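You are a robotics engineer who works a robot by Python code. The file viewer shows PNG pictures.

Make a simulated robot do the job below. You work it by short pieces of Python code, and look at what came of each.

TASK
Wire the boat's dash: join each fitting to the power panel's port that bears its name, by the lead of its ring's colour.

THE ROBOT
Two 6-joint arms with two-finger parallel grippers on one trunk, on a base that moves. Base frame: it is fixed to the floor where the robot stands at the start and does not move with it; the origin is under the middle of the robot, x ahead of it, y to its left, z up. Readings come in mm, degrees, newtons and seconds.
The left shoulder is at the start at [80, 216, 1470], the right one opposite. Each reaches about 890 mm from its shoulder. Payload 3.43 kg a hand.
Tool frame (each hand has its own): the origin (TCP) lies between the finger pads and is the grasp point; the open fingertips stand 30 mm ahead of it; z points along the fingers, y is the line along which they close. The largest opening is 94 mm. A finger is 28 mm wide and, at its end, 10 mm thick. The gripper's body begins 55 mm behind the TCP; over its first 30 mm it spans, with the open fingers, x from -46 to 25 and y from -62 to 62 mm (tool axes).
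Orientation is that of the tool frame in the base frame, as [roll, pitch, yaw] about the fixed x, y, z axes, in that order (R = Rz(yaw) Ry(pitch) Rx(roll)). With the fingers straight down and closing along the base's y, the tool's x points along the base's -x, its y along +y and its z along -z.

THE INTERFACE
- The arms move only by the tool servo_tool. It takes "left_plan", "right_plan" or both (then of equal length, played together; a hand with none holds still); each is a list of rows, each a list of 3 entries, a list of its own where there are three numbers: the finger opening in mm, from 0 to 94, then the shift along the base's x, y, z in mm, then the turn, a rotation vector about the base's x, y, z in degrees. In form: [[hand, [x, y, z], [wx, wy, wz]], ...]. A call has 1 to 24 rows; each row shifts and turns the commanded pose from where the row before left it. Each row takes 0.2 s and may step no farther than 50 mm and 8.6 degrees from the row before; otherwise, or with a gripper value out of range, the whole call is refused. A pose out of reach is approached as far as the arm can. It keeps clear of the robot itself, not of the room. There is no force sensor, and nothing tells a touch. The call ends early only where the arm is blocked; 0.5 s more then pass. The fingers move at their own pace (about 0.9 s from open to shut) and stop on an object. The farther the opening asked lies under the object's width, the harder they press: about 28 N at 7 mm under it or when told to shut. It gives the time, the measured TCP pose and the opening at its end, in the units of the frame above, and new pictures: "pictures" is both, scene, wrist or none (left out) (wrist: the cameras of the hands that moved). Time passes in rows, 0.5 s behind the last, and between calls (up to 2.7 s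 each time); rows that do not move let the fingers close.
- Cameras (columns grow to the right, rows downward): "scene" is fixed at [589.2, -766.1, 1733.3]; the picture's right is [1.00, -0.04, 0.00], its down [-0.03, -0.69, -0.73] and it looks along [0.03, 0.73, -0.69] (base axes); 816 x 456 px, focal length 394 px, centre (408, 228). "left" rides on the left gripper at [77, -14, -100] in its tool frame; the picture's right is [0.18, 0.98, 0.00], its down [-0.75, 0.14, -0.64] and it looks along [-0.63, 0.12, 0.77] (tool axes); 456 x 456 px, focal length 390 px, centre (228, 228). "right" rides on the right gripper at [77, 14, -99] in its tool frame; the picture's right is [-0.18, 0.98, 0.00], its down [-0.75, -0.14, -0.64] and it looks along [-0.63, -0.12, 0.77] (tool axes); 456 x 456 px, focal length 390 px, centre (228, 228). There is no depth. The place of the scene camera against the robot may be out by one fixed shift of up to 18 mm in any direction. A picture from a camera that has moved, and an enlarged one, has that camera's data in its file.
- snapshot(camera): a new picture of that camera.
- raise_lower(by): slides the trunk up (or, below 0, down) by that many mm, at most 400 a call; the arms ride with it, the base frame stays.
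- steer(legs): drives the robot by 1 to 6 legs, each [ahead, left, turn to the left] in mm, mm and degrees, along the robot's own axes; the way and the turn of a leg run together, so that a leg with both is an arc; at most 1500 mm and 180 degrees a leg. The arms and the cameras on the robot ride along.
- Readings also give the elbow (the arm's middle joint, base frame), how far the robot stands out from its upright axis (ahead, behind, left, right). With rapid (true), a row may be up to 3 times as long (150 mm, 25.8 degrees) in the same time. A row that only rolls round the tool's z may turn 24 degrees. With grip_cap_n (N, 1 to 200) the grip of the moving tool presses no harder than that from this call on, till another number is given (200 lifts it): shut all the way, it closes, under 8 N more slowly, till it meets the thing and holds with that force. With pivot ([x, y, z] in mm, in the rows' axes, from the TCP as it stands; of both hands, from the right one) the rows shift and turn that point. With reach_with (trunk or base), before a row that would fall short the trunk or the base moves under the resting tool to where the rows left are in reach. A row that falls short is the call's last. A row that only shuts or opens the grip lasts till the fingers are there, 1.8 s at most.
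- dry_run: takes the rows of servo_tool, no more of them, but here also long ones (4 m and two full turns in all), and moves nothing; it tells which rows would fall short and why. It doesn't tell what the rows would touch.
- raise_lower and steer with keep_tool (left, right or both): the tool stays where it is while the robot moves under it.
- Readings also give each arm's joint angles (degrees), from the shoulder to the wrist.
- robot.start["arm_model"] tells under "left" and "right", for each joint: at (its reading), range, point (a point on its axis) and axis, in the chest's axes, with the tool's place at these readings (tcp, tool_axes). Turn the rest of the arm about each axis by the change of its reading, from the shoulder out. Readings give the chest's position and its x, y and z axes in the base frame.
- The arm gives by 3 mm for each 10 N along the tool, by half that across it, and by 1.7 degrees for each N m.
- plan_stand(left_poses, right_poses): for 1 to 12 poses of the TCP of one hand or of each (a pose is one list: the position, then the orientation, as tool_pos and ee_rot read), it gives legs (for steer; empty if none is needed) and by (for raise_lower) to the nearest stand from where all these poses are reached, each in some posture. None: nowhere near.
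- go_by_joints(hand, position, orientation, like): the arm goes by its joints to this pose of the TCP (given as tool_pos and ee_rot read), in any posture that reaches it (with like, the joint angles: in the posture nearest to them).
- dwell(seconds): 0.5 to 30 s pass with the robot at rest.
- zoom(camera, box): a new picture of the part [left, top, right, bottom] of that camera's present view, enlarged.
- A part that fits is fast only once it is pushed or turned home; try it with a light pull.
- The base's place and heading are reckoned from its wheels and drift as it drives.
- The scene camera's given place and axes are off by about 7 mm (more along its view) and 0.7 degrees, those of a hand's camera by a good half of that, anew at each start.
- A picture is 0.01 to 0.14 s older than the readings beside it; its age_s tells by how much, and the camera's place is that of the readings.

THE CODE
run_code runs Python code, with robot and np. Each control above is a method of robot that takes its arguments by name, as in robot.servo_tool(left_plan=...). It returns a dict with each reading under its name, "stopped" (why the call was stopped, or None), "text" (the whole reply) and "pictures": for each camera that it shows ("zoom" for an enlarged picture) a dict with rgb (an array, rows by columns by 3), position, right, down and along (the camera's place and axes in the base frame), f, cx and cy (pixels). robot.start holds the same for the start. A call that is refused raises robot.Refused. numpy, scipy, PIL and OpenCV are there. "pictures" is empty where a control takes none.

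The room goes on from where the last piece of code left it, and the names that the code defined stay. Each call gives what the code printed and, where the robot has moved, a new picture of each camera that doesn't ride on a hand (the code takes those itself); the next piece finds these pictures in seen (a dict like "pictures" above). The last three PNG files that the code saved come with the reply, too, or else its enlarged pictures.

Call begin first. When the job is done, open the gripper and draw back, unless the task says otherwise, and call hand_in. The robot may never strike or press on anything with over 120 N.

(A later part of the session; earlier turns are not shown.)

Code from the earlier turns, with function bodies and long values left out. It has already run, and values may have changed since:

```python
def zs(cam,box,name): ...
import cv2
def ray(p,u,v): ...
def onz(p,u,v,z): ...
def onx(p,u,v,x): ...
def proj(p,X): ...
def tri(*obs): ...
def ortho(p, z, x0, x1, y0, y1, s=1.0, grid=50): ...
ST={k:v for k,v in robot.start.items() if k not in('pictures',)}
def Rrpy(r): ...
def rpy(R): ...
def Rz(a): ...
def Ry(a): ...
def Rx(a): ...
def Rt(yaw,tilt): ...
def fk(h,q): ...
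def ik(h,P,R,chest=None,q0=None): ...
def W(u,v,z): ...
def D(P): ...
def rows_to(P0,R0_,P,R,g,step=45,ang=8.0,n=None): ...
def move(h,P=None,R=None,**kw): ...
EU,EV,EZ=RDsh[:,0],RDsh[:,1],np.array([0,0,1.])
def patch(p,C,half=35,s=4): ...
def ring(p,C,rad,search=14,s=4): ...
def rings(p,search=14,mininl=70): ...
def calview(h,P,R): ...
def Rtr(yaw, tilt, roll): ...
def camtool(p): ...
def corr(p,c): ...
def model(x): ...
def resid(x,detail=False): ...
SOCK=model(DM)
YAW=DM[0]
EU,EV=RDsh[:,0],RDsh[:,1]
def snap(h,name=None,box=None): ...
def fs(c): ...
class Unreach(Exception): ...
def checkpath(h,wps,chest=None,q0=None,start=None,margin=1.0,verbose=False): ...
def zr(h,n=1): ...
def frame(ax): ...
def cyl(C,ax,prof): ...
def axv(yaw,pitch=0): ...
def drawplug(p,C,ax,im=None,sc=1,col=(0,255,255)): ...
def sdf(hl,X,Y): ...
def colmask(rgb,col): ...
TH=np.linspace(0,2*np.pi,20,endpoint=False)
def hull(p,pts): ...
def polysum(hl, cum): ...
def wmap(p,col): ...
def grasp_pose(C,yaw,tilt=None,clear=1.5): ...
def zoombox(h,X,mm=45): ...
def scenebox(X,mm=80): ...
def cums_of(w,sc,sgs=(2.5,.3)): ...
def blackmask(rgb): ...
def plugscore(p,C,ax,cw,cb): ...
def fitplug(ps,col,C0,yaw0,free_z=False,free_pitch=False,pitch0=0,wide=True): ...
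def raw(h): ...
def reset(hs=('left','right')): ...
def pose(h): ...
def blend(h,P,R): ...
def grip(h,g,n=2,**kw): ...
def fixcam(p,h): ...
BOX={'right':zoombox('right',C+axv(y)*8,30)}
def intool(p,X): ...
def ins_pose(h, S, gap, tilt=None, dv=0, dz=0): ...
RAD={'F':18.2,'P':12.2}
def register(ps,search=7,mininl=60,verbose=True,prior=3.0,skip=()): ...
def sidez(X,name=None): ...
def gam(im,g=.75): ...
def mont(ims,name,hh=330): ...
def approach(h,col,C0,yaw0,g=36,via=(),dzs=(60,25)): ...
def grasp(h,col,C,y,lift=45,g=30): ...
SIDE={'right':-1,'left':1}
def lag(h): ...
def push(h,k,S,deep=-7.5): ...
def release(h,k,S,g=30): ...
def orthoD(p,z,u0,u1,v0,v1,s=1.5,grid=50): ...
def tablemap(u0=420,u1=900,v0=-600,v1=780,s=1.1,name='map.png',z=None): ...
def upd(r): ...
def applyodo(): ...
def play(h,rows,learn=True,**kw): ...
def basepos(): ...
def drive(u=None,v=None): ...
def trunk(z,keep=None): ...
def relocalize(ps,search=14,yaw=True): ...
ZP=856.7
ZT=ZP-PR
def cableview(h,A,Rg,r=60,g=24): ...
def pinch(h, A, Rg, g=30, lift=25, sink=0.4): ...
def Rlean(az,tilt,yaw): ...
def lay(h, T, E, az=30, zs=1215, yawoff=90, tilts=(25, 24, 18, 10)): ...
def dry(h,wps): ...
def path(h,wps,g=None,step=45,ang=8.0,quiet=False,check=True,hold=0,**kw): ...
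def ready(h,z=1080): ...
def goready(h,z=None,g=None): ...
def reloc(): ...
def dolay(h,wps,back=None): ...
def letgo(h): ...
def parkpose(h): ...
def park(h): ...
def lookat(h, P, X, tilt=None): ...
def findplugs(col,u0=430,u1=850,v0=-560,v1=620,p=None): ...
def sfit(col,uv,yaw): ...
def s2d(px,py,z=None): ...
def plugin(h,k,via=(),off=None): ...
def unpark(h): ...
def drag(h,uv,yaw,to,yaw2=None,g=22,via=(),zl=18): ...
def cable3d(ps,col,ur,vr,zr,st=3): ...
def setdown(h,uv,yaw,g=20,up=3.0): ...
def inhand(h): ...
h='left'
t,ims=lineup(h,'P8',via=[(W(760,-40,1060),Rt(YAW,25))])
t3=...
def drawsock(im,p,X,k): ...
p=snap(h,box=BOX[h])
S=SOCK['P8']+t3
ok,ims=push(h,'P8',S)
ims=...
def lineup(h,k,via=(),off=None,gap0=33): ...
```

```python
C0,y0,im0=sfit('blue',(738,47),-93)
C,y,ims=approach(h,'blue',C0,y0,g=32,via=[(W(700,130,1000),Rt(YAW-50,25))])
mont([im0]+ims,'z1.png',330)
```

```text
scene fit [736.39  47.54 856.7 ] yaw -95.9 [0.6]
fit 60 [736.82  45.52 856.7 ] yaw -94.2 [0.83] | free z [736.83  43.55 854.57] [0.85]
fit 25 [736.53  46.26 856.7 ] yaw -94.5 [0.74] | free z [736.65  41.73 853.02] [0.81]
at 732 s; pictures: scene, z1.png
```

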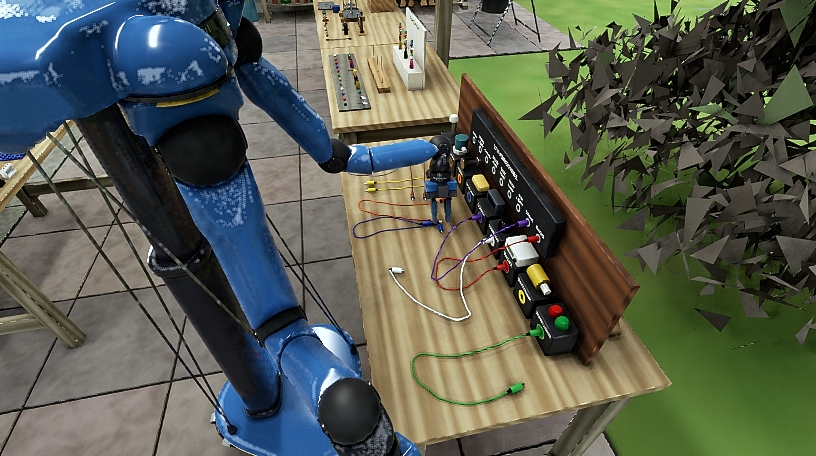

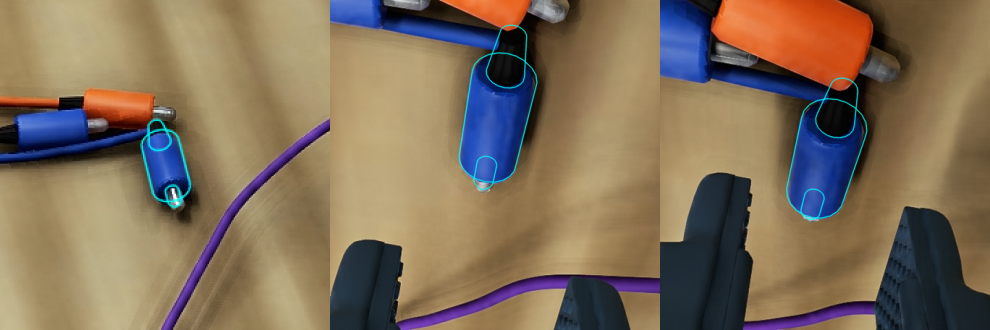

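```python
ims=grasp(h,'blue',C-EV*0.8,y,lift=50,g=26);mont(ims,'z1.png',400)
```

```text
near fit [736.25  40.52 854.2 ] yaw -94.9 [0.76] fixed z [736.16  44.14 856.7 ]
gap 13.7 13.7 Ct [-1.57  0.   30.64]
at 735 s; pictures: scene, z1.png
```

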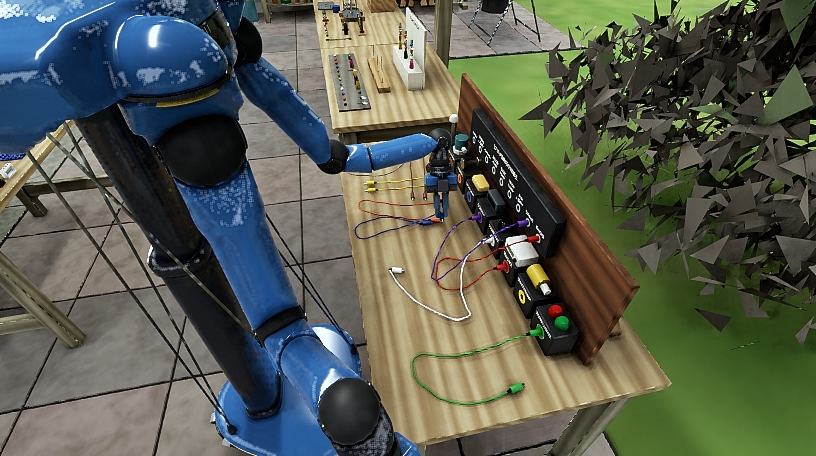

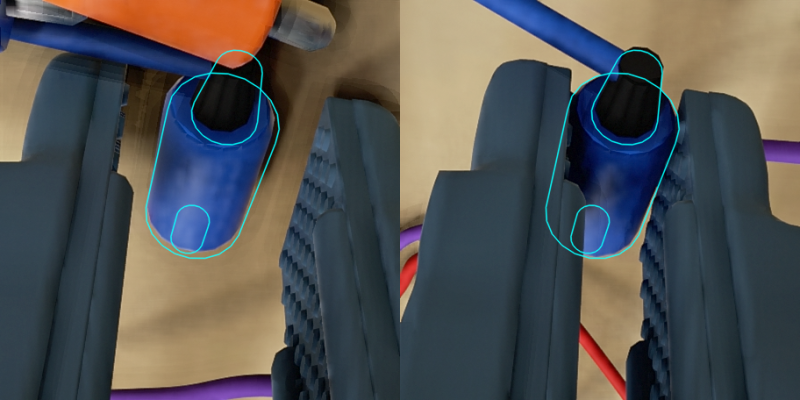

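```python
ok,S=plugin(h,'P6',via=[(W(750,20,990),Rt(YAW-40,25)),(W(790,20,1050),Rt(YAW,25))])
move(h,W(740,120,1110),Rt(YAW,33),quiet=True)
move(h,W(670,280,1080),Rt(YAW,35),quiet=True,g=60)
tablemap(v0=-400,v1=330,s=1.3)
```

```text
reg [('P4', 90, np.float64(12.14)), ('P6', 90, np.float64(12.05))] -> [ 0.93  0.38 -0.74] res [ 0.1  0.1  0.9 -0.1 -0.1 -0.4]
reg [('P5', 90, np.float64(12.11)), ('P7', 90, np.float64(12.01))] -> [ 1.26  0.26 -0.9 ] res [ 0.1  0.   0.8 -0.1 -0.  -0.5]
lag at 0, deep, pull, rest [ 3.6  5.7 -2.8 -0.9] side [0.23 1.62] gap 13.7
pushed P6 True
at 754 s; pictures: scene, z2.png, map.png
```

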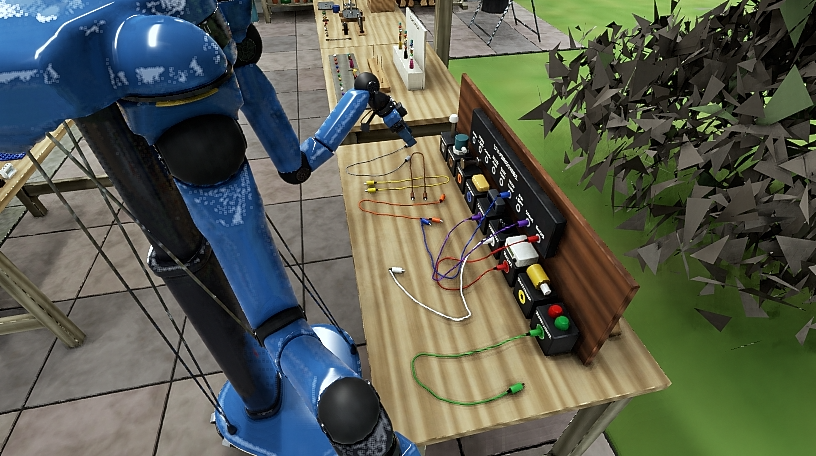

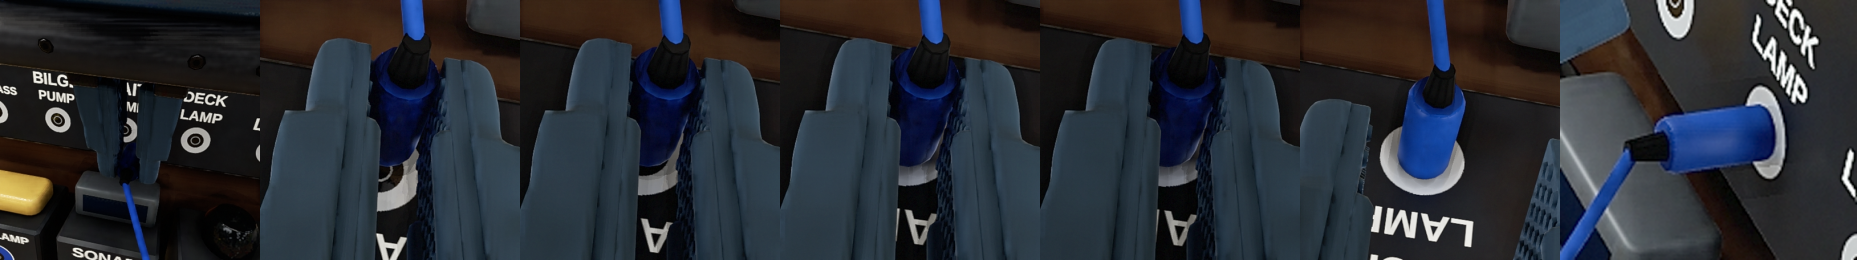

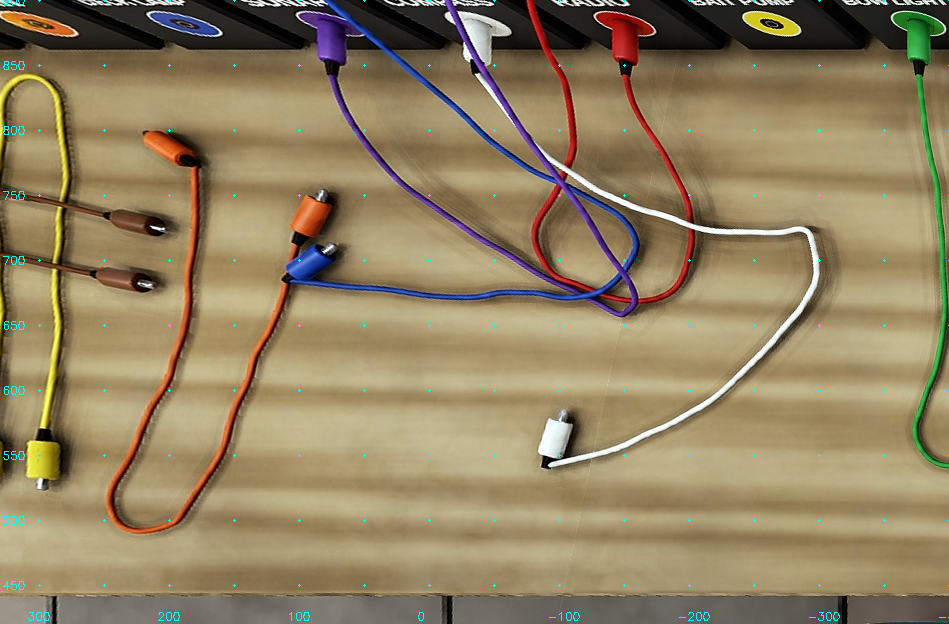

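```python
trunk(1470)
A=W(680,48,ZT+2);Rl=Rt(YAW-94,0)
path(h,[(W(670,120,1010),Rlean(-10,15,-50)),(A+[0,0,28+50],Rl)],g=24,hold=1,quiet=True)
im=cableview(h,A,Rl,g=24)
mont(im,'z1.png',330)
```

```text
trunk 1469.5999999999997
at 759 s; pictures: scene, z1.png
```

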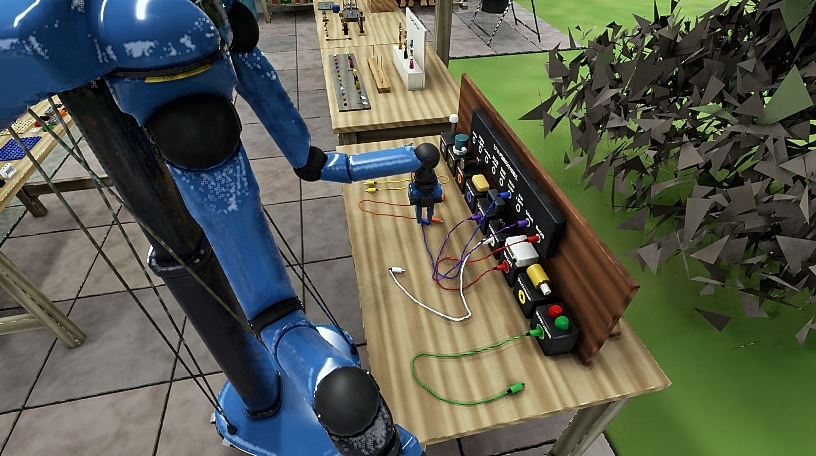

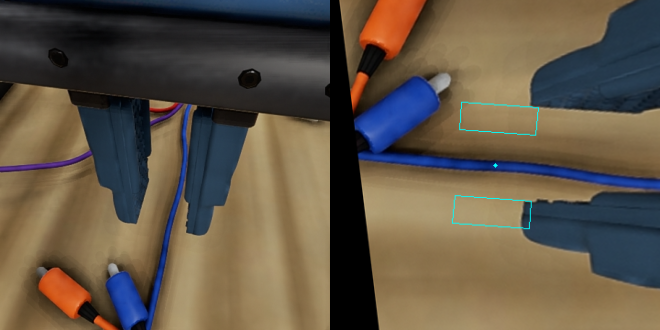

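```python
ims=pinch(h,A,Rl,g=24,lift=62)
assert 1.5<ST[h+'_finger_gap']<6
z0=ZT+30
path(h,[(W(670,30,z0+62),Rl),(W(660,20,z0+38),Rl),(W(645,-5,z0+18),Rl),(W(635,-20,z0+6),Rl)],step=8,quiet=True)
upd(robot.dwell(seconds=2))
grip(h,22,1);P,R=pose(h);move(h,P+[0,0,70],R,step=20,quiet=True)
move(h,W(650,250,1060),Rt(YAW,30),quiet=True,g=60)
tablemap(v0=-400,v1=330,s=1.3)
```

```text
left at [681.26  47.73 879.8 ] err [ 1.26 -0.27  1.  ] ang 0.19 gap 23.4 q [ -9.  13.   0.  77.  -0. -90. -85.]
gap 3.1
gap 3.1
at 775 s; pictures: scene, map.png
```

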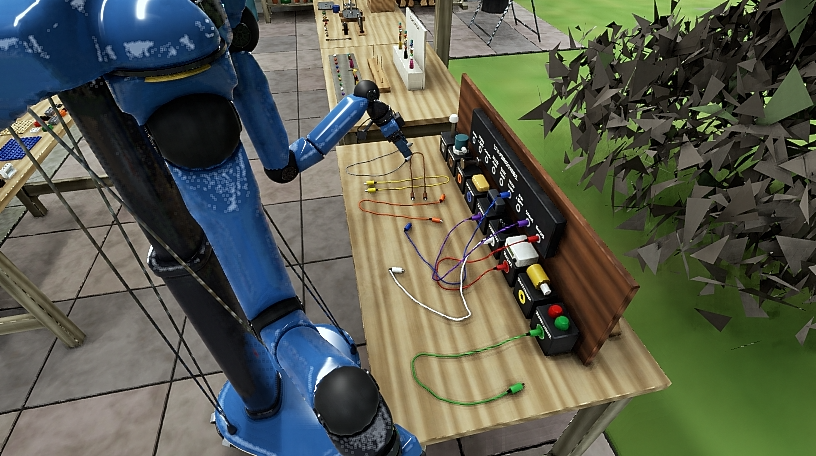

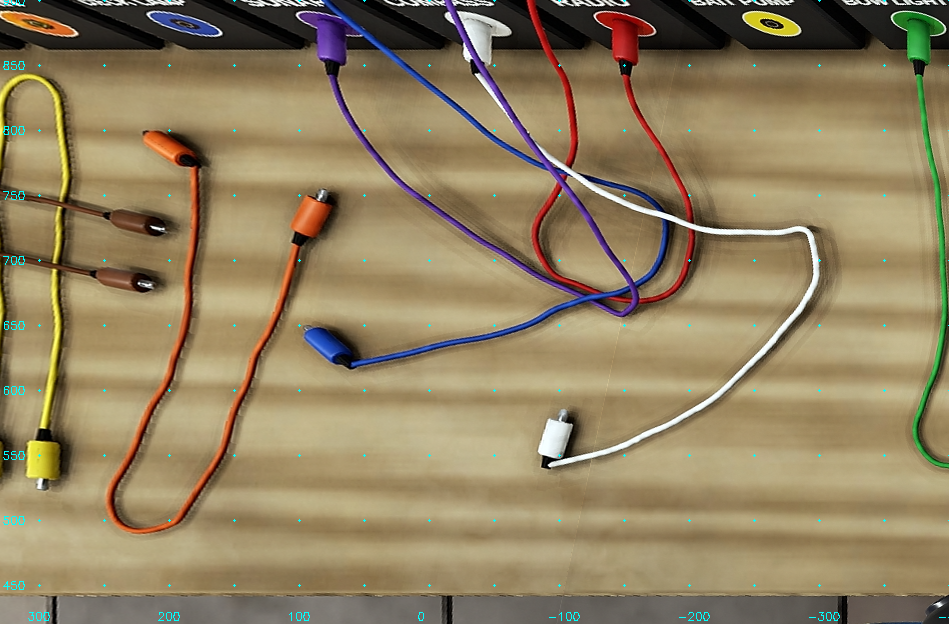

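```python
trunk(1430)
C0,y0,im0=sfit('blue',(635,78),45)
C,y,ims=approach(h,'blue',C0,y0,g=34)
ims+=grasp(h,'blue',C,y,lift=45,g=28);mont([im0]+ims,'z1.png',300)
```

```text
trunk 1431.6999999999998
scene fit [633.22  72.86 856.7 ] yaw 49.7 [0.67]
fit 60 [632.66  72.79 856.7 ] yaw 49.5 [0.8] | free z [633.55  74.14 854.91] [0.83]
fit 25 [632.23  71.05 856.7 ] yaw 49.6 [0.74] | free z [634.41  74.18 853.47] [0.8]
near fit [636.7   77.05 852.64] yaw 49.2 [0.71] fixed z [633.22  71.99 856.7 ]
gap 13.4 13.4 Ct [-1.57  0.   30.64]
at 783 s; pictures: scene, z1.png
```

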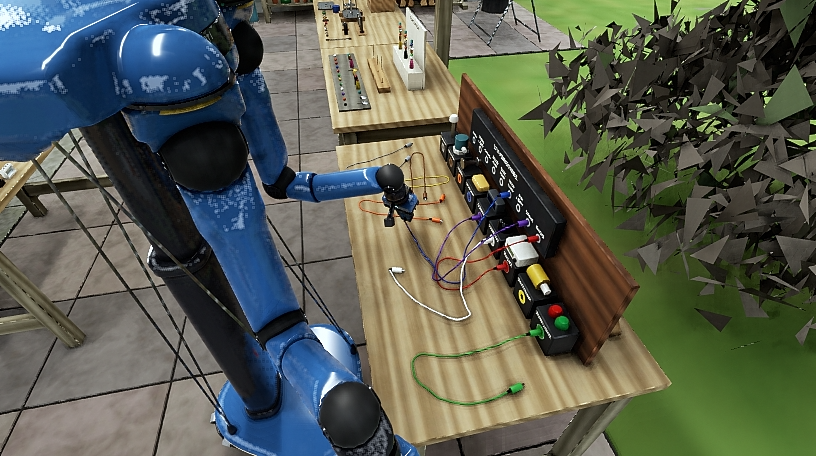

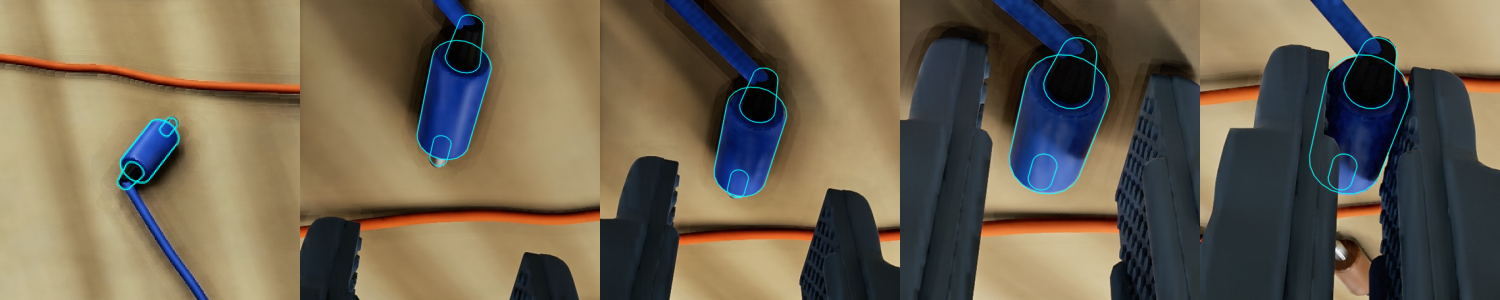

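```python
ok,S=plugin(h,'F4',via=[(W(700,130,940),Rt(YAW+15,25))])
move(h,W(670,280,1050),Rt(YAW,33),quiet=True,g=60)
tablemap(v0=-400,v1=330,s=1.3)
```

```text
reg [('F4', 90, np.float64(18.21))] -> [-0.08  0.09 -1.11] res [-0.  0. -0.]
reg [('F3', 89, np.float64(18.3))] -> [-0.9   0.36  0.04] res [-0.  0.  0.]
lag at 0, deep, pull, rest [ 4.   4.7 -4.1 -1.8] side [ 0.4  -0.24] gap 13.4
pushed F4 True
at 799 s; pictures: scene, z2.png, map.png
```

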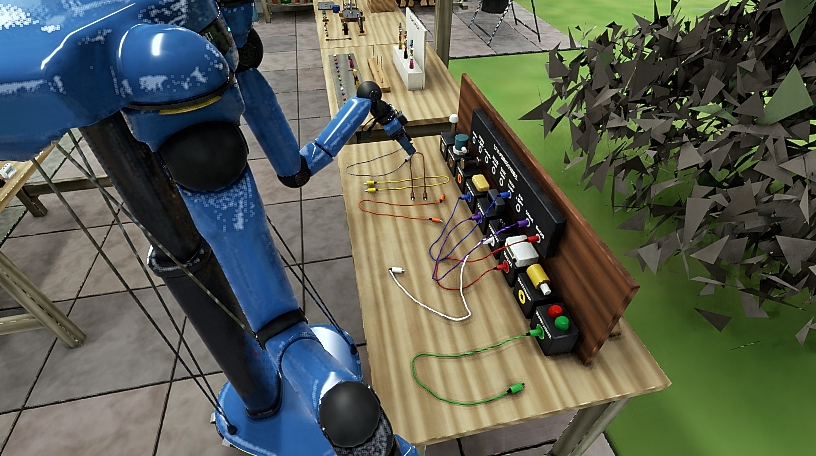

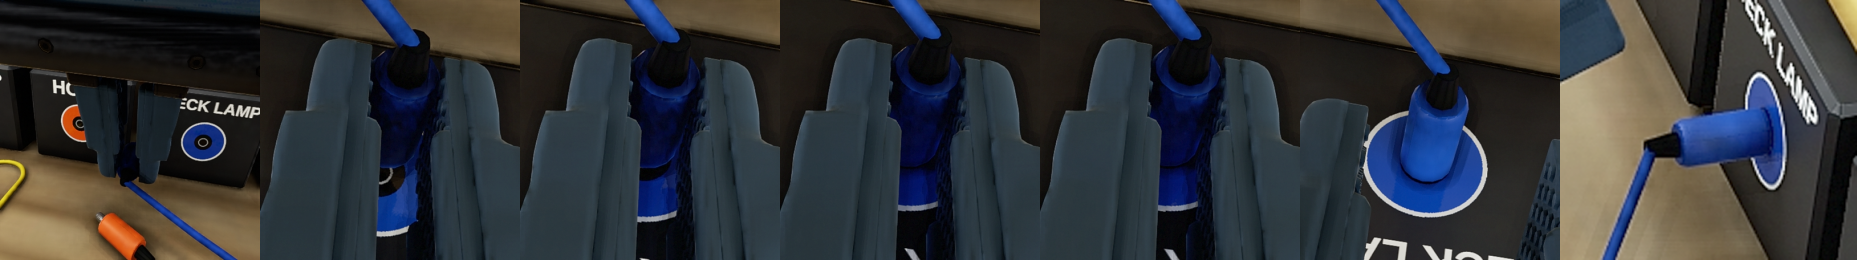

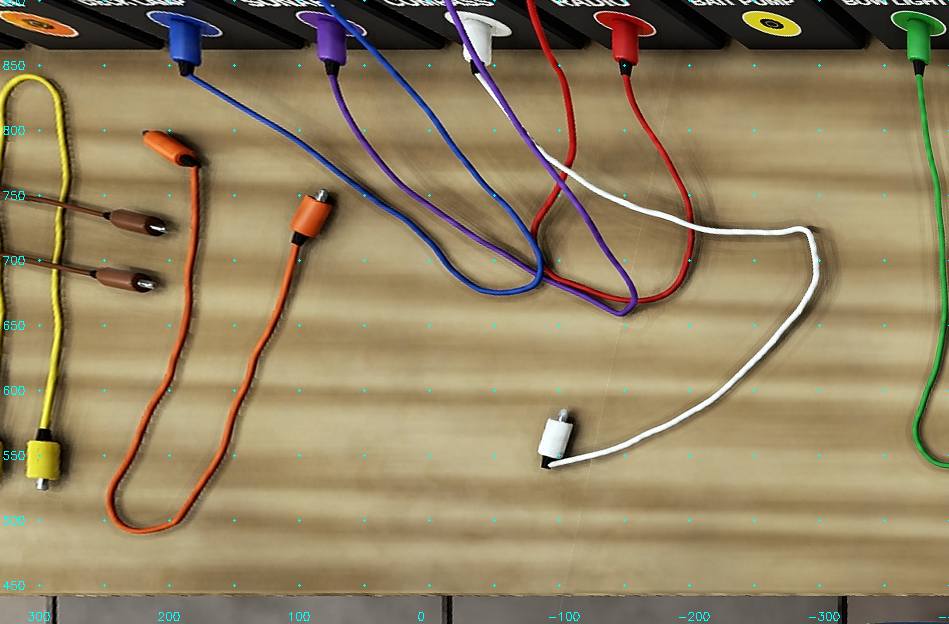

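```python
trunk(1480)
C0,y0,im0=sfit('white',(563,-98),-15)
C,y,ims=approach(h,'white',C0,y0,g=32,via=[(W(600,50,1000),Rt(YAW-10,20))])
def turnplug(h,C,y,uv,yaw,fwd=9,g=26,via=()):
    Pg,Rg=grasp_pose(C+axv(y)*fwd,y)
    move(h,Pg+[0,0,10],Rg,g=g,quiet=True,step=20);move(h,Pg,Rg,step=5,quiet=True,hold=1,learn=False)
    grip(h,0,1);print('gap',grip(h,0,1))
    move(h,Pg+[0,0,20],Rg,step=10,quiet=True)
    if via: path(h,via,step=20,ang=6,quiet=True)
    C2=W(uv[0],uv[1],ZP);Pg,Rg=grasp_pose(C2+axv(YAW+yaw)*fwd,YAW+yaw)
    move(h,Pg+[0,0,20],Rg,step=20,ang=6,quiet=True);move(h,Pg+[0,0,.5],Rg,step=8,quiet=True,hold=2)
    grip(h,24,1);grip(h,24,2);move(h,Pg+[0,0,35],Rg,step=15,quiet=True)
    return C2,YAW+yaw
C2,y2=turnplug(h,C,y,(560,-70),55)
C,y,ims2=approach(h,'white',C2,y2,g=34,dzs=(45,25))
mont([im0]+ims[1:]+ims2,'z1.png',300)
```

```text
trunk 1481.5999999999997
scene fit [562.64 -99.9  856.7 ] yaw -19.5 [0.8]
fit 60 [ 563.57 -101.53  856.7 ] yaw -18.0 [0.86] | free z [ 562.66 -101.32  857.78] [0.85]
fit 25 [ 562.94 -102.23  856.7 ] yaw -17.6 [0.84] | free z [ 563.03 -102.25  856.63] [0.84]
gap 13.4
fit 45 [561.7  -69.88 856.7 ] yaw 54.8 [0.85] | free z [561.65 -69.96 856.77] [0.85]
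fit 25 [561.22 -70.41 856.7 ] yaw 54.3 [0.83] | free z [561.43 -70.03 856.29] [0.84]
at 815 s; pictures: scene, z1.png
```

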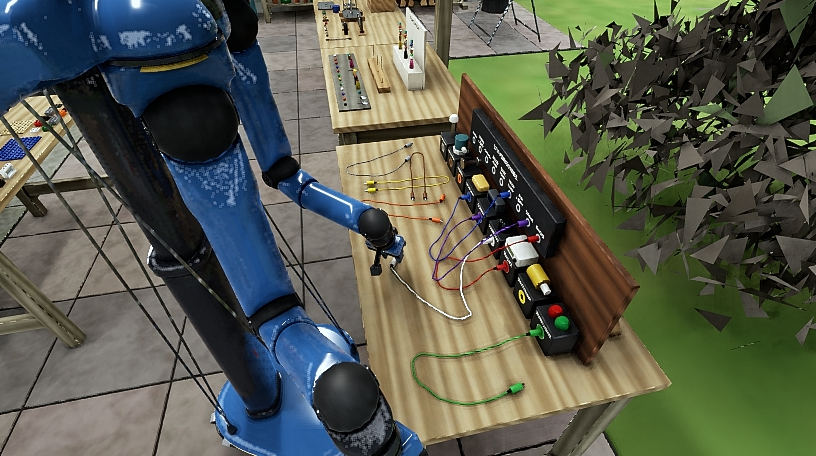

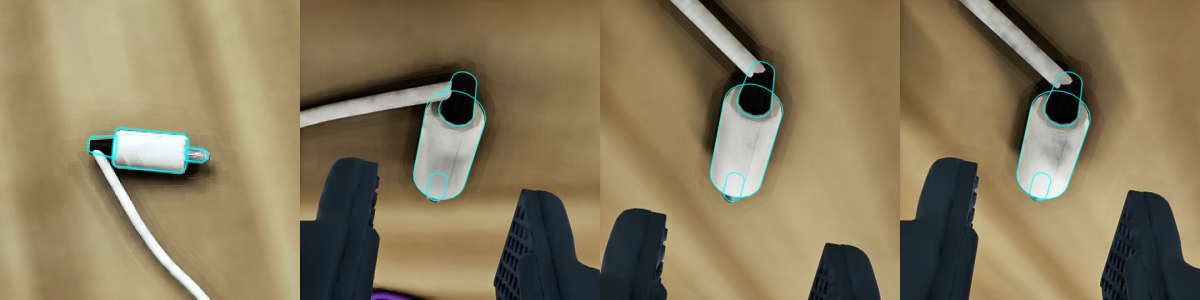

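```python
ims=grasp(h,'white',C,y,lift=50,g=28);mont(ims,'z1.png',260)
assert 12<ST[h+'_finger_gap']<15
path(h,[(W(620,0,1010),Rt(YAW+40,25)),(W(740,120,1060),Rt(YAW+10,25))],step=20,quiet=True)
move(h,W(790,165,1060),Rt(YAW,25),step=15,quiet=True,hold=2)
snap('scene','z2.png',box=[400,160,580,325]);
```

```text
near fit [561.99 -68.13 855.44] yaw 54.4 [0.74] fixed z [561.14 -69.67 856.7 ]
gap 13.3 13.3 Ct [-1.57  0.   30.64]
at 825 s; pictures: scene, z1.png, z2.png
```

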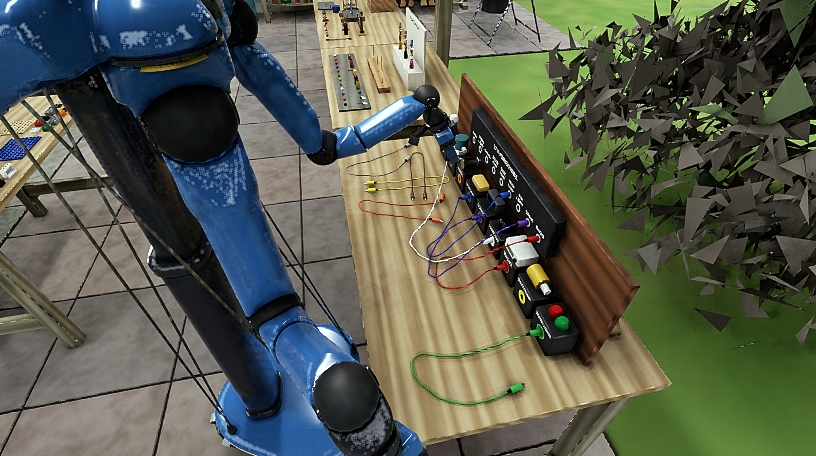

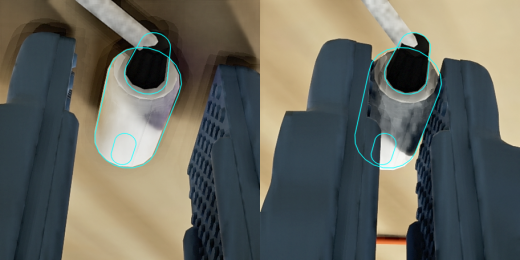

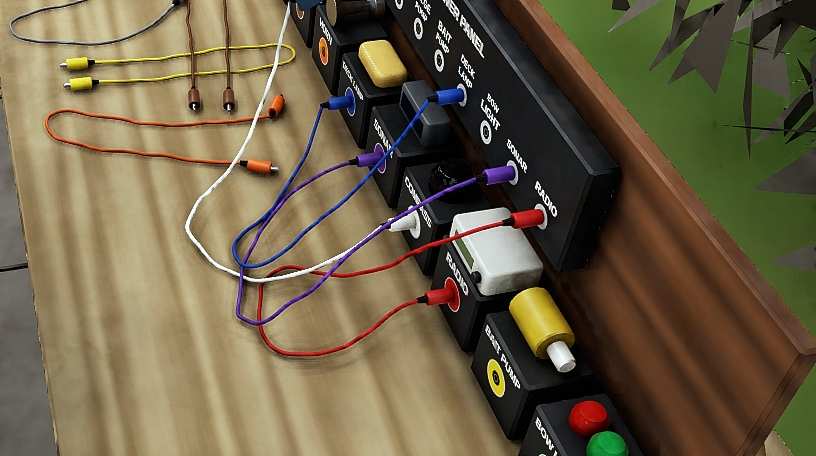

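```python
ok,S=plugin(h,'P3')
move(h,W(740,250,1110),Rt(YAW,33),quiet=True,g=60)
trunk(1490)
unpark('right');goready('left',1100,60)
drive(150,300);reloc()
park('right')
tablemap(v0=-50,v1=630,s=1.4)
```

```text
reg [('P1', 90, np.float64(12.21)), ('P3', 90, np.float64(12.09))] -> [-0.1   1.21 -0.75] res [-0.2  2.1  0.8  0.2 -2.1 -0.7]
reg [('P2', 90, np.float64(12.21)), ('P4', 90, np.float64(12.07))] -> [ 0.02  0.54 -1.29] res [-0.2  2.4  0.8  0.2 -2.4 -0.9]
lag at 0, deep, pull, rest [ 3.4  5.4 -3.2 -1.9] side [0.62 0.4 ] gap 13.3
pushed P3 True
trunk 1490.7999999999997
base at [ 151.59  294.8  1490.3 ]
reloc ['F1', 'F2', 'P2', 'F3', 'F5', 'P5'] [-1.23 -7.01  0.72] yaw 0.63 rms 0.70
at 852 s; pictures: scene, z2.png, map.png
```

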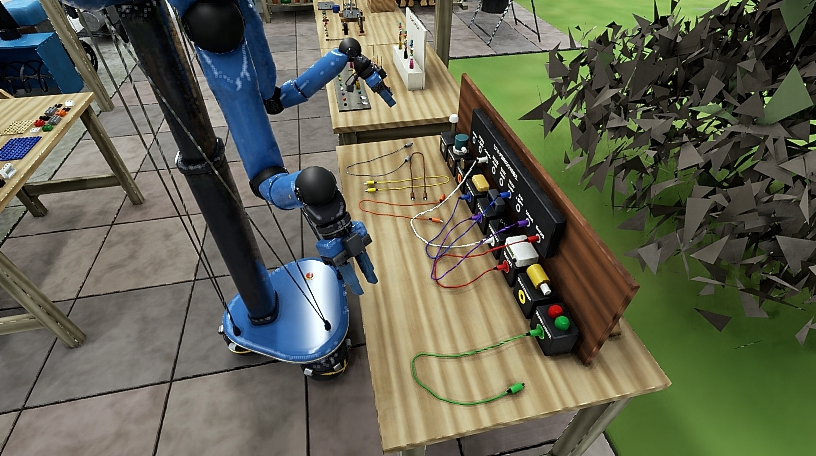

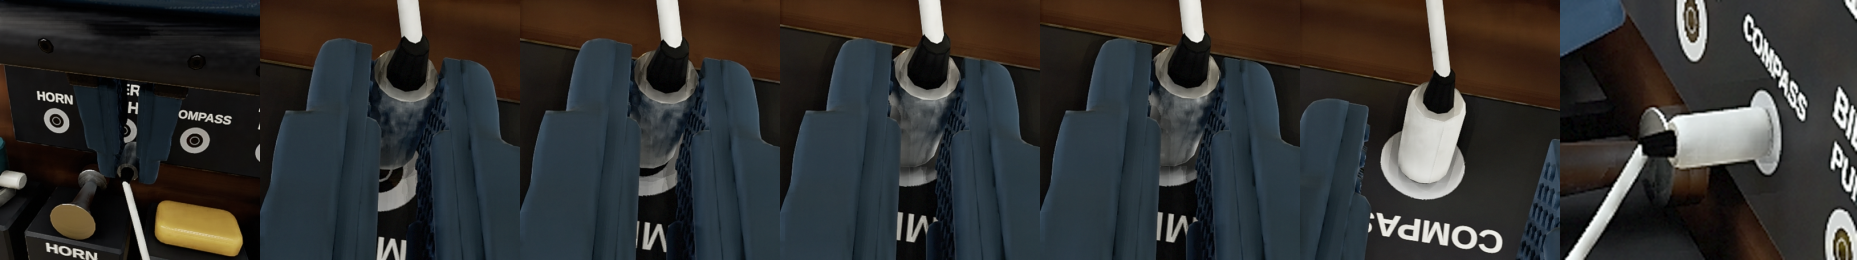

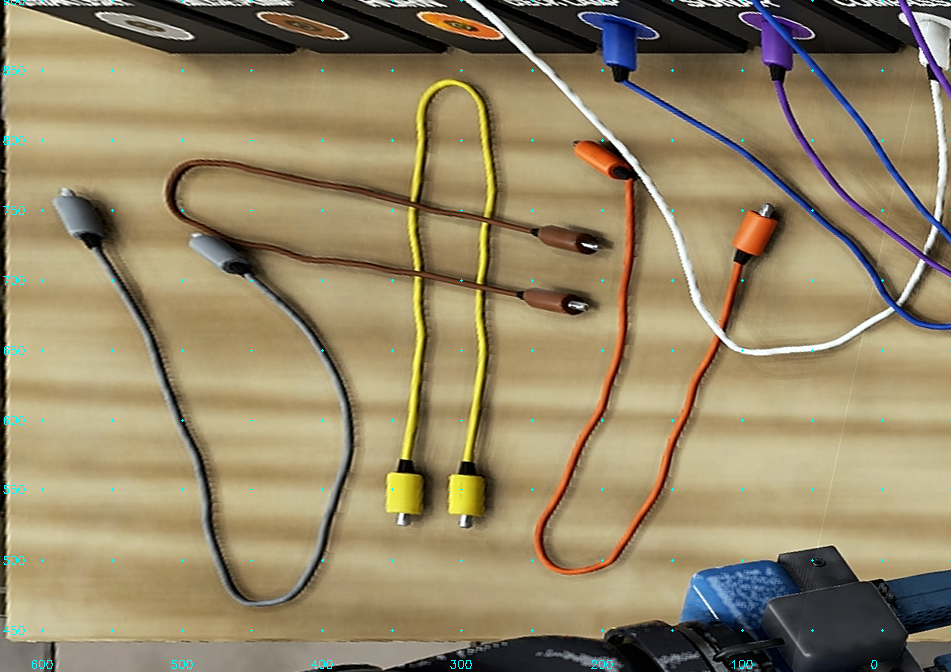

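```python
h='left'
trunk(1430)
A=W(761,506,ZT+2);Rl=Rt(YAW-5,0)
path(h,[(W(720,510,985),Rt(YAW,15)),(A+[0,0,28+50],Rl)],g=28,hold=1,quiet=True)
mont(cableview(h,A,Rl,g=28),'z1.png',330)
```

```text
trunk 1429.2999999999997
at 855 s; pictures: scene, z1.png
```

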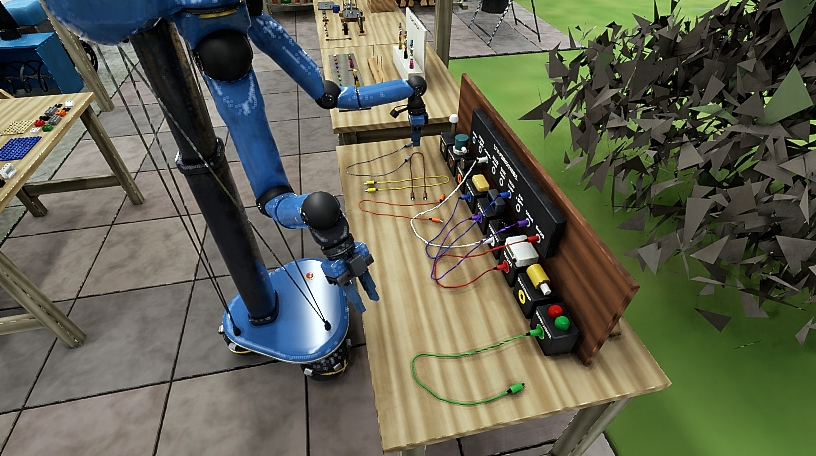

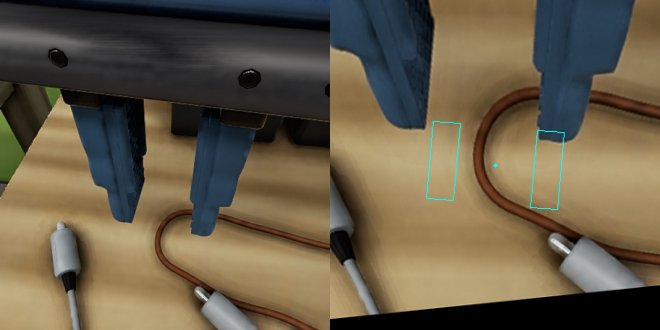

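```python
A=W(765,508,ZT+2)
ims=pinch(h,A,Rl,g=28)
assert 1.5<ST[h+'_finger_gap']<6
path(h,[(W(755,470,1000),Rlean(-5,14,-5)),(W(740,370,1110),Rlean(-15,30,-5)),(W(735,310,1170),Rlean(-20,38,-5))],step=20,quiet=True)
trunk(1495)
path(h,[(W(720,330,1330),Rlean(-20,53,-5)),(W(715,560,1330),Rlean(5,53,10))],step=25,ang=5,quiet=True)
upd(robot.dwell(seconds=1));print(ST['left_finger_gap'])
tablemap(v0=-50,v1=630,s=1.1)
```

```text
left at [766.35 508.11 879.8 ] err [1.35 0.11 1.  ] ang 0.22 gap 28.5 q [ -1.  30.   0.  57.   0. -88.  -3.]
gap 2.9
gap 2.9
trunk 1492.3999999999999
2.9
at 871 s; pictures: scene, map.png
```

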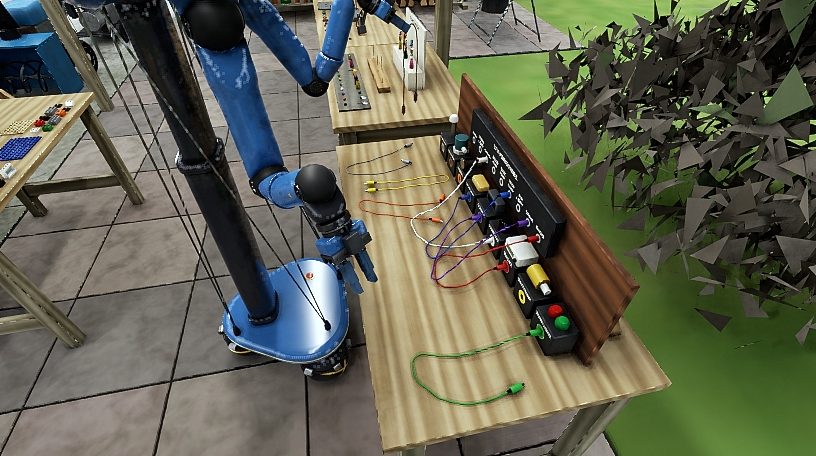

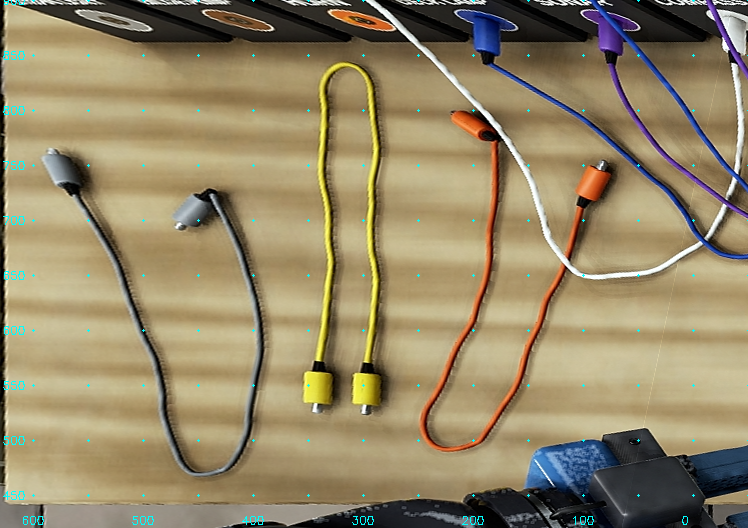

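```python
h='right'
unpark(h)
drive(178,315);relocalize([snap('right')],yaw=False)
trunk(1410)
A=W(807,289,ZT+2);Rl=Rt(YAW,0)
path(h,[(W(730,285,1010),Rt(YAW,20)),(W(780,289,950),Rt(YAW,5)),(A+[0,0,28+45],Rl)],g=22,hold=1,quiet=True)
mont(cableview(h,A,Rl,g=22),'z1.png',330)
```

```text
base at [ 177.74  315.06 1492.5 ]
reloc ['P2', 'F3', 'P4', 'F5', 'P7'] [-0.7  -0.43  0.58] yaw -0.00 rms 0.88
trunk 1410.0999999999997
at 882 s; pictures: scene, z1.png
```

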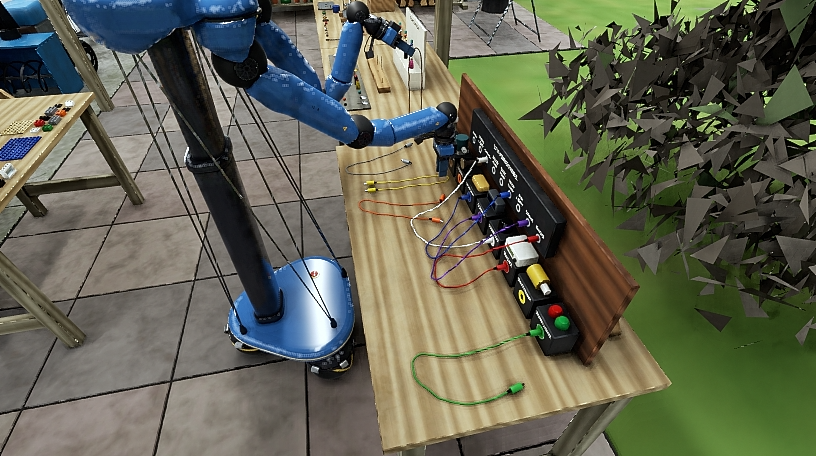

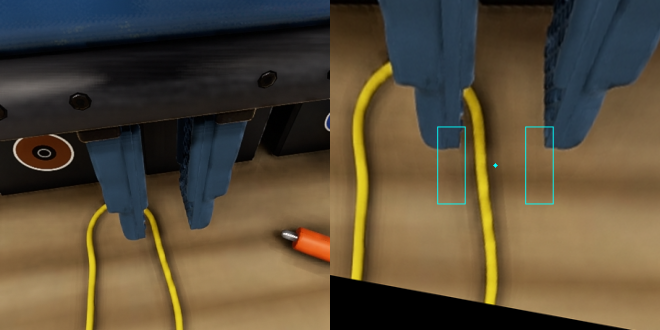

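```python
A=W(807,293,ZT+2);Rl=Rt(YAW+5,0)
ims=pinch(h,A,Rl,g=22)
assert 1.5<ST[h+'_finger_gap']<6
path(h,[(W(770,295,980),Rlean(20,14,5)),(W(730,300,1100),Rlean(20,31,5)),(W(720,300,1170),Rlean(20,42,5))],step=20,quiet=True)
trunk(1495)
path(h,[(W(700,280,1345),Rlean(20,60,0))],step=25,ang=5,quiet=True)
drive(110,315)
path(h,[(W(600,-120,1345),Rlean(-25,60,-60))],step=25,ang=5,quiet=True)
upd(robot.dwell(seconds=1));print(ST['right_finger_gap'],ST['left_finger_gap'],D(pose('left')[0]))
```

```text
right at [807.27 292.51 879.5 ] err [ 0.27 -0.49  0.7 ] ang 0.10 gap 21.7 q [-19.  44.   0.  37.  -0. -81.  14.]
gap 3.1
gap 3.1
trunk 1494.1999999999998
base at [ 108.69  317.66 1493.9 ]
Traceback (most recent call last):
  File "code113", line 9, in <module>
    path(h,[(W(600,-120,1345),Rlean(-25,60,-60))],step=25,ang=5,quiet=True)
    ~~~~^^^^^^^^^^^^^^^^^^^^^^^^^^^^^^^^^^^^^^^^^^^^^^^^^^^^^^^^^^^^^^^^^^^
  File "code48", line 7, in path
    if not ok: raise Unreach(msg)
               ^^^^^^^^^^^^^^^^^^
Unreach: fails at [ 623.  168. 1346.] q=[ -10.   15.    0.  147.   -2. -102.   25.] e=2.1
at 896 s; pictures: scene, 1291_zoom.png
```

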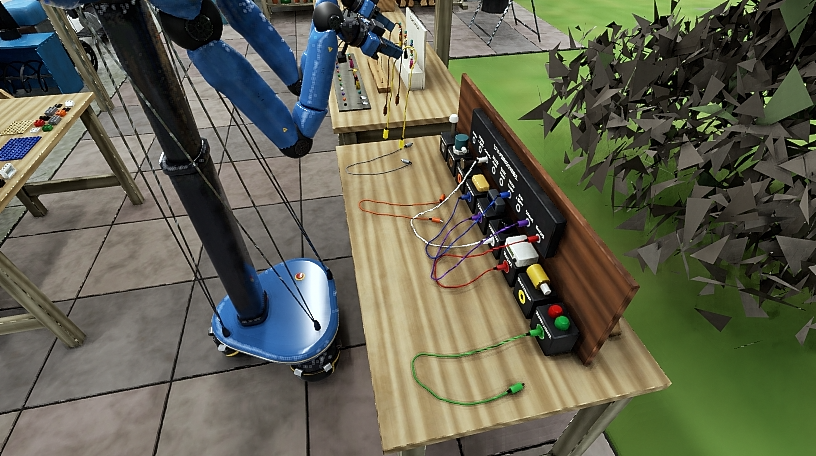

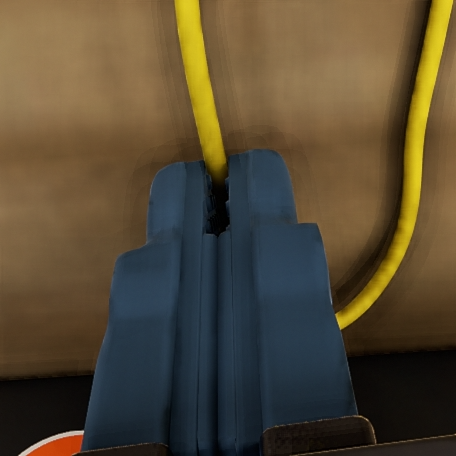

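```python
path('right',[(W(665,100,1340),Rlean(0,54,-30)),(W(620,-150,1340),Rlean(-30,54,-60))],step=25,ang=5,quiet=True)
h='left'
wps=lay(h,(790,335),(490,325),az=-15,zs=1235,yawoff=90,tilts=(26,24,15,3))
pre=[(W(720,400,1300),Rlean(-12,45,50))]
print(checkpath(h,pre+wps),dry(h,pre+wps)['text'])
path(h,pre+wps[:1],step=25,ang=5,quiet=True);upd(robot.dwell(seconds=4))
dolay(h,wps)
letgo(h)
goready('left',1100,60)
tablemap(v0=-50,v1=630,s=1.1)
```

```text
(True, 'ok', array([-35.3 ,  -0.07,   0.  ,  90.68,  -1.04, -87.79, 127.27])) every row is in reach
at 928 s; pictures: scene, map.png
```

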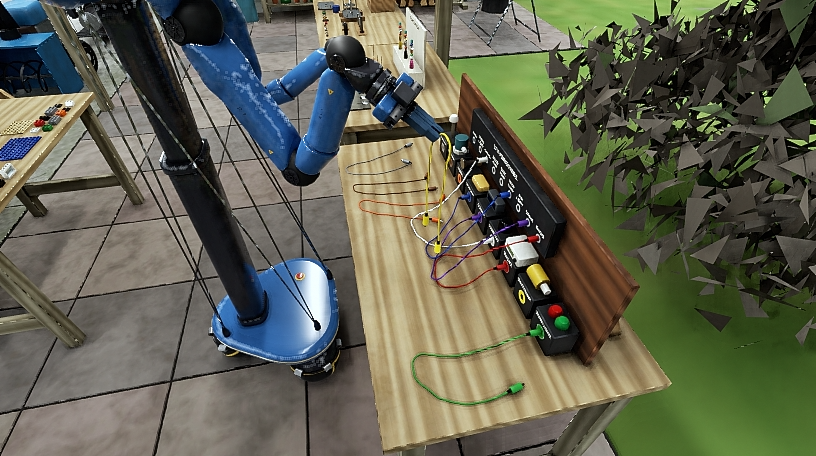

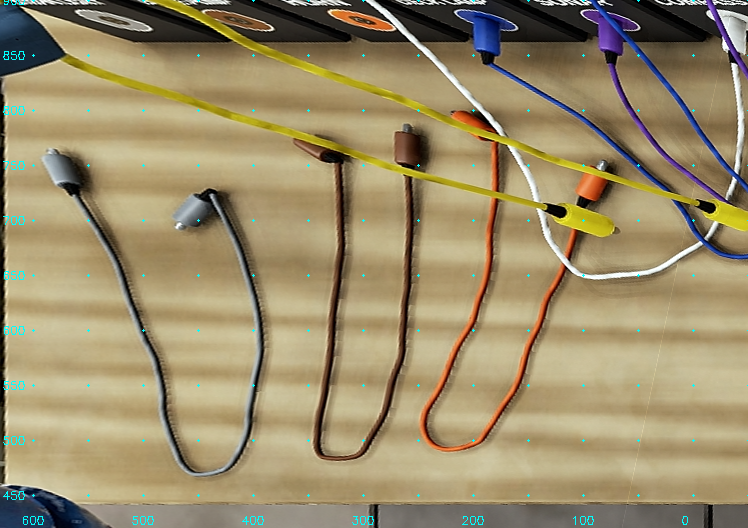

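```python
h='right'
move(h,W(590,-170,1350),Rlean(-30,56,-65),step=20,ang=5,quiet=True)
drive(100,20)
drive(100,-110)
relocalize([snap('left')],yaw=False);print(D(pose(h)[0]))
wps=lay(h,(765,-300),(470,-298),az=3,zs=1290,yawoff=-90,tilts=(30,24,15,3))
wps[0]=(wps[0][0],Rlean(3,36,-90));wps[1]=(wps[1][0]+[0,0,35],wps[1][1])
pre=[(W(660,-450,1340),Rlean(-10,50,-85))]
print(checkpath(h,pre+wps),dry(h,pre+wps)['text'])
path(h,pre+wps[:1],step=25,ang=5,quiet=True);upd(robot.dwell(seconds=4))
dolay(h,wps)
letgo(h)
goready('right',1090,60)
drive(150,-110);reloc()
park('right')
tablemap(v0=-570,v1=100,s=1.3)
```

```text
base at [ 100.46   20.75 1493.5 ]
base at [  99.65 -107.27 1494.  ]
reloc ['F2', 'P2', 'F3', 'P4', 'F5'] [ 0.92  3.72 -0.48] yaw -0.00 rms 1.17
[ 578.49 -597.36 1348.  ]
(True, 'ok', array([ -5.83, -11.6 ,   0.  , 102.14,  -0.14, -87.54,  96.13])) every row is in reach
base at [ 149.06 -109.95 1494.5 ]
reloc ['F2', 'F3', 'P4', 'F5', 'F7', 'F8', 'F9'] [-3.59 -0.24 -0.77] yaw -0.62 rms 0.87
at 964 s; pictures: scene, map.png
```

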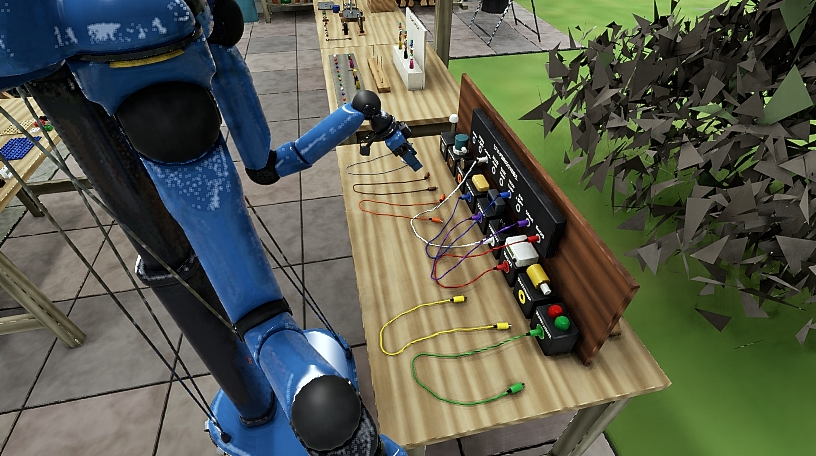

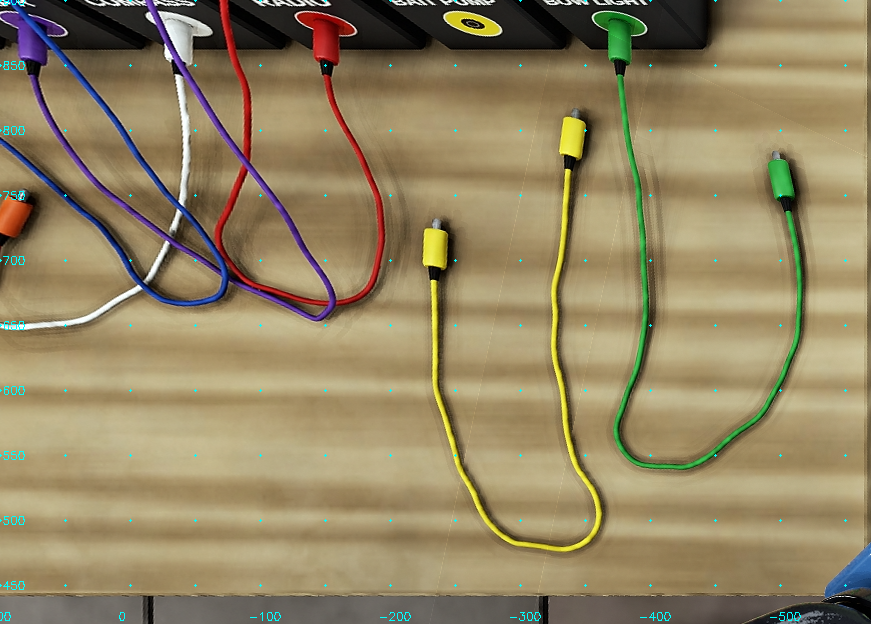

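```python
trunk(1440)
h='left'
C0,y0,im0=sfit('yellow',(708,-235),-2)
C,y,ims=approach(h,'yellow',C0,y0,g=28,via=[(W(610,-60,1060),Rt(YAW,28)),(W(640,-235,1020),Rt(YAW,25))])
mont([im0]+ims,'z1.png',300)
```

```text
trunk 1439.9999999999998
scene fit [ 707.39 -237.44  856.7 ] yaw -1.4 [0.88]
fit 60 [ 709.21 -237.52  856.7 ] yaw -2.5 [0.85] | free z [ 707.51 -237.66  858.56] [0.83]
fit 25 [ 708.98 -237.79  856.7 ] yaw -2.8 [0.83] | free z [ 707.61 -237.88  857.85] [0.81]
at 970 s; pictures: scene, z1.png
```

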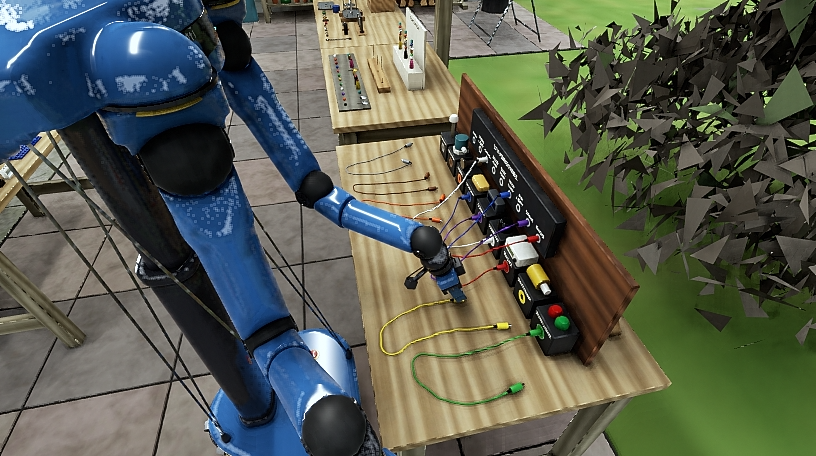

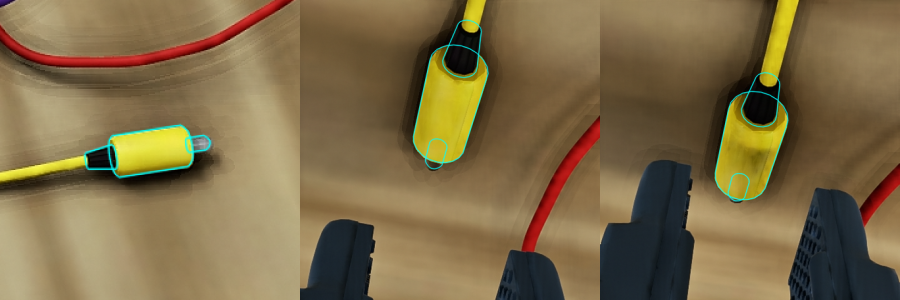

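```python
ims=grasp(h,'yellow',C,y,lift=50,g=25)
assert 12<ST[h+'_finger_gap']<15
path(h,[(W(660,-225,990),Rt(YAW,25)),(W(640,-130,1020),Rt(YAW,25))],step=15,quiet=True,hold=2)
mont(ims,'z1.png',260)
tablemap(v0=-570,v1=0,s=1.0)
```

```text
near fit [ 711.13 -237.4   855.33] yaw -2.6 [0.73] fixed z [ 709.25 -237.52  856.7 ]
gap 13.6 13.6 Ct [-1.57  0.   30.64]
at 977 s; pictures: scene, z1.png, map.png
```

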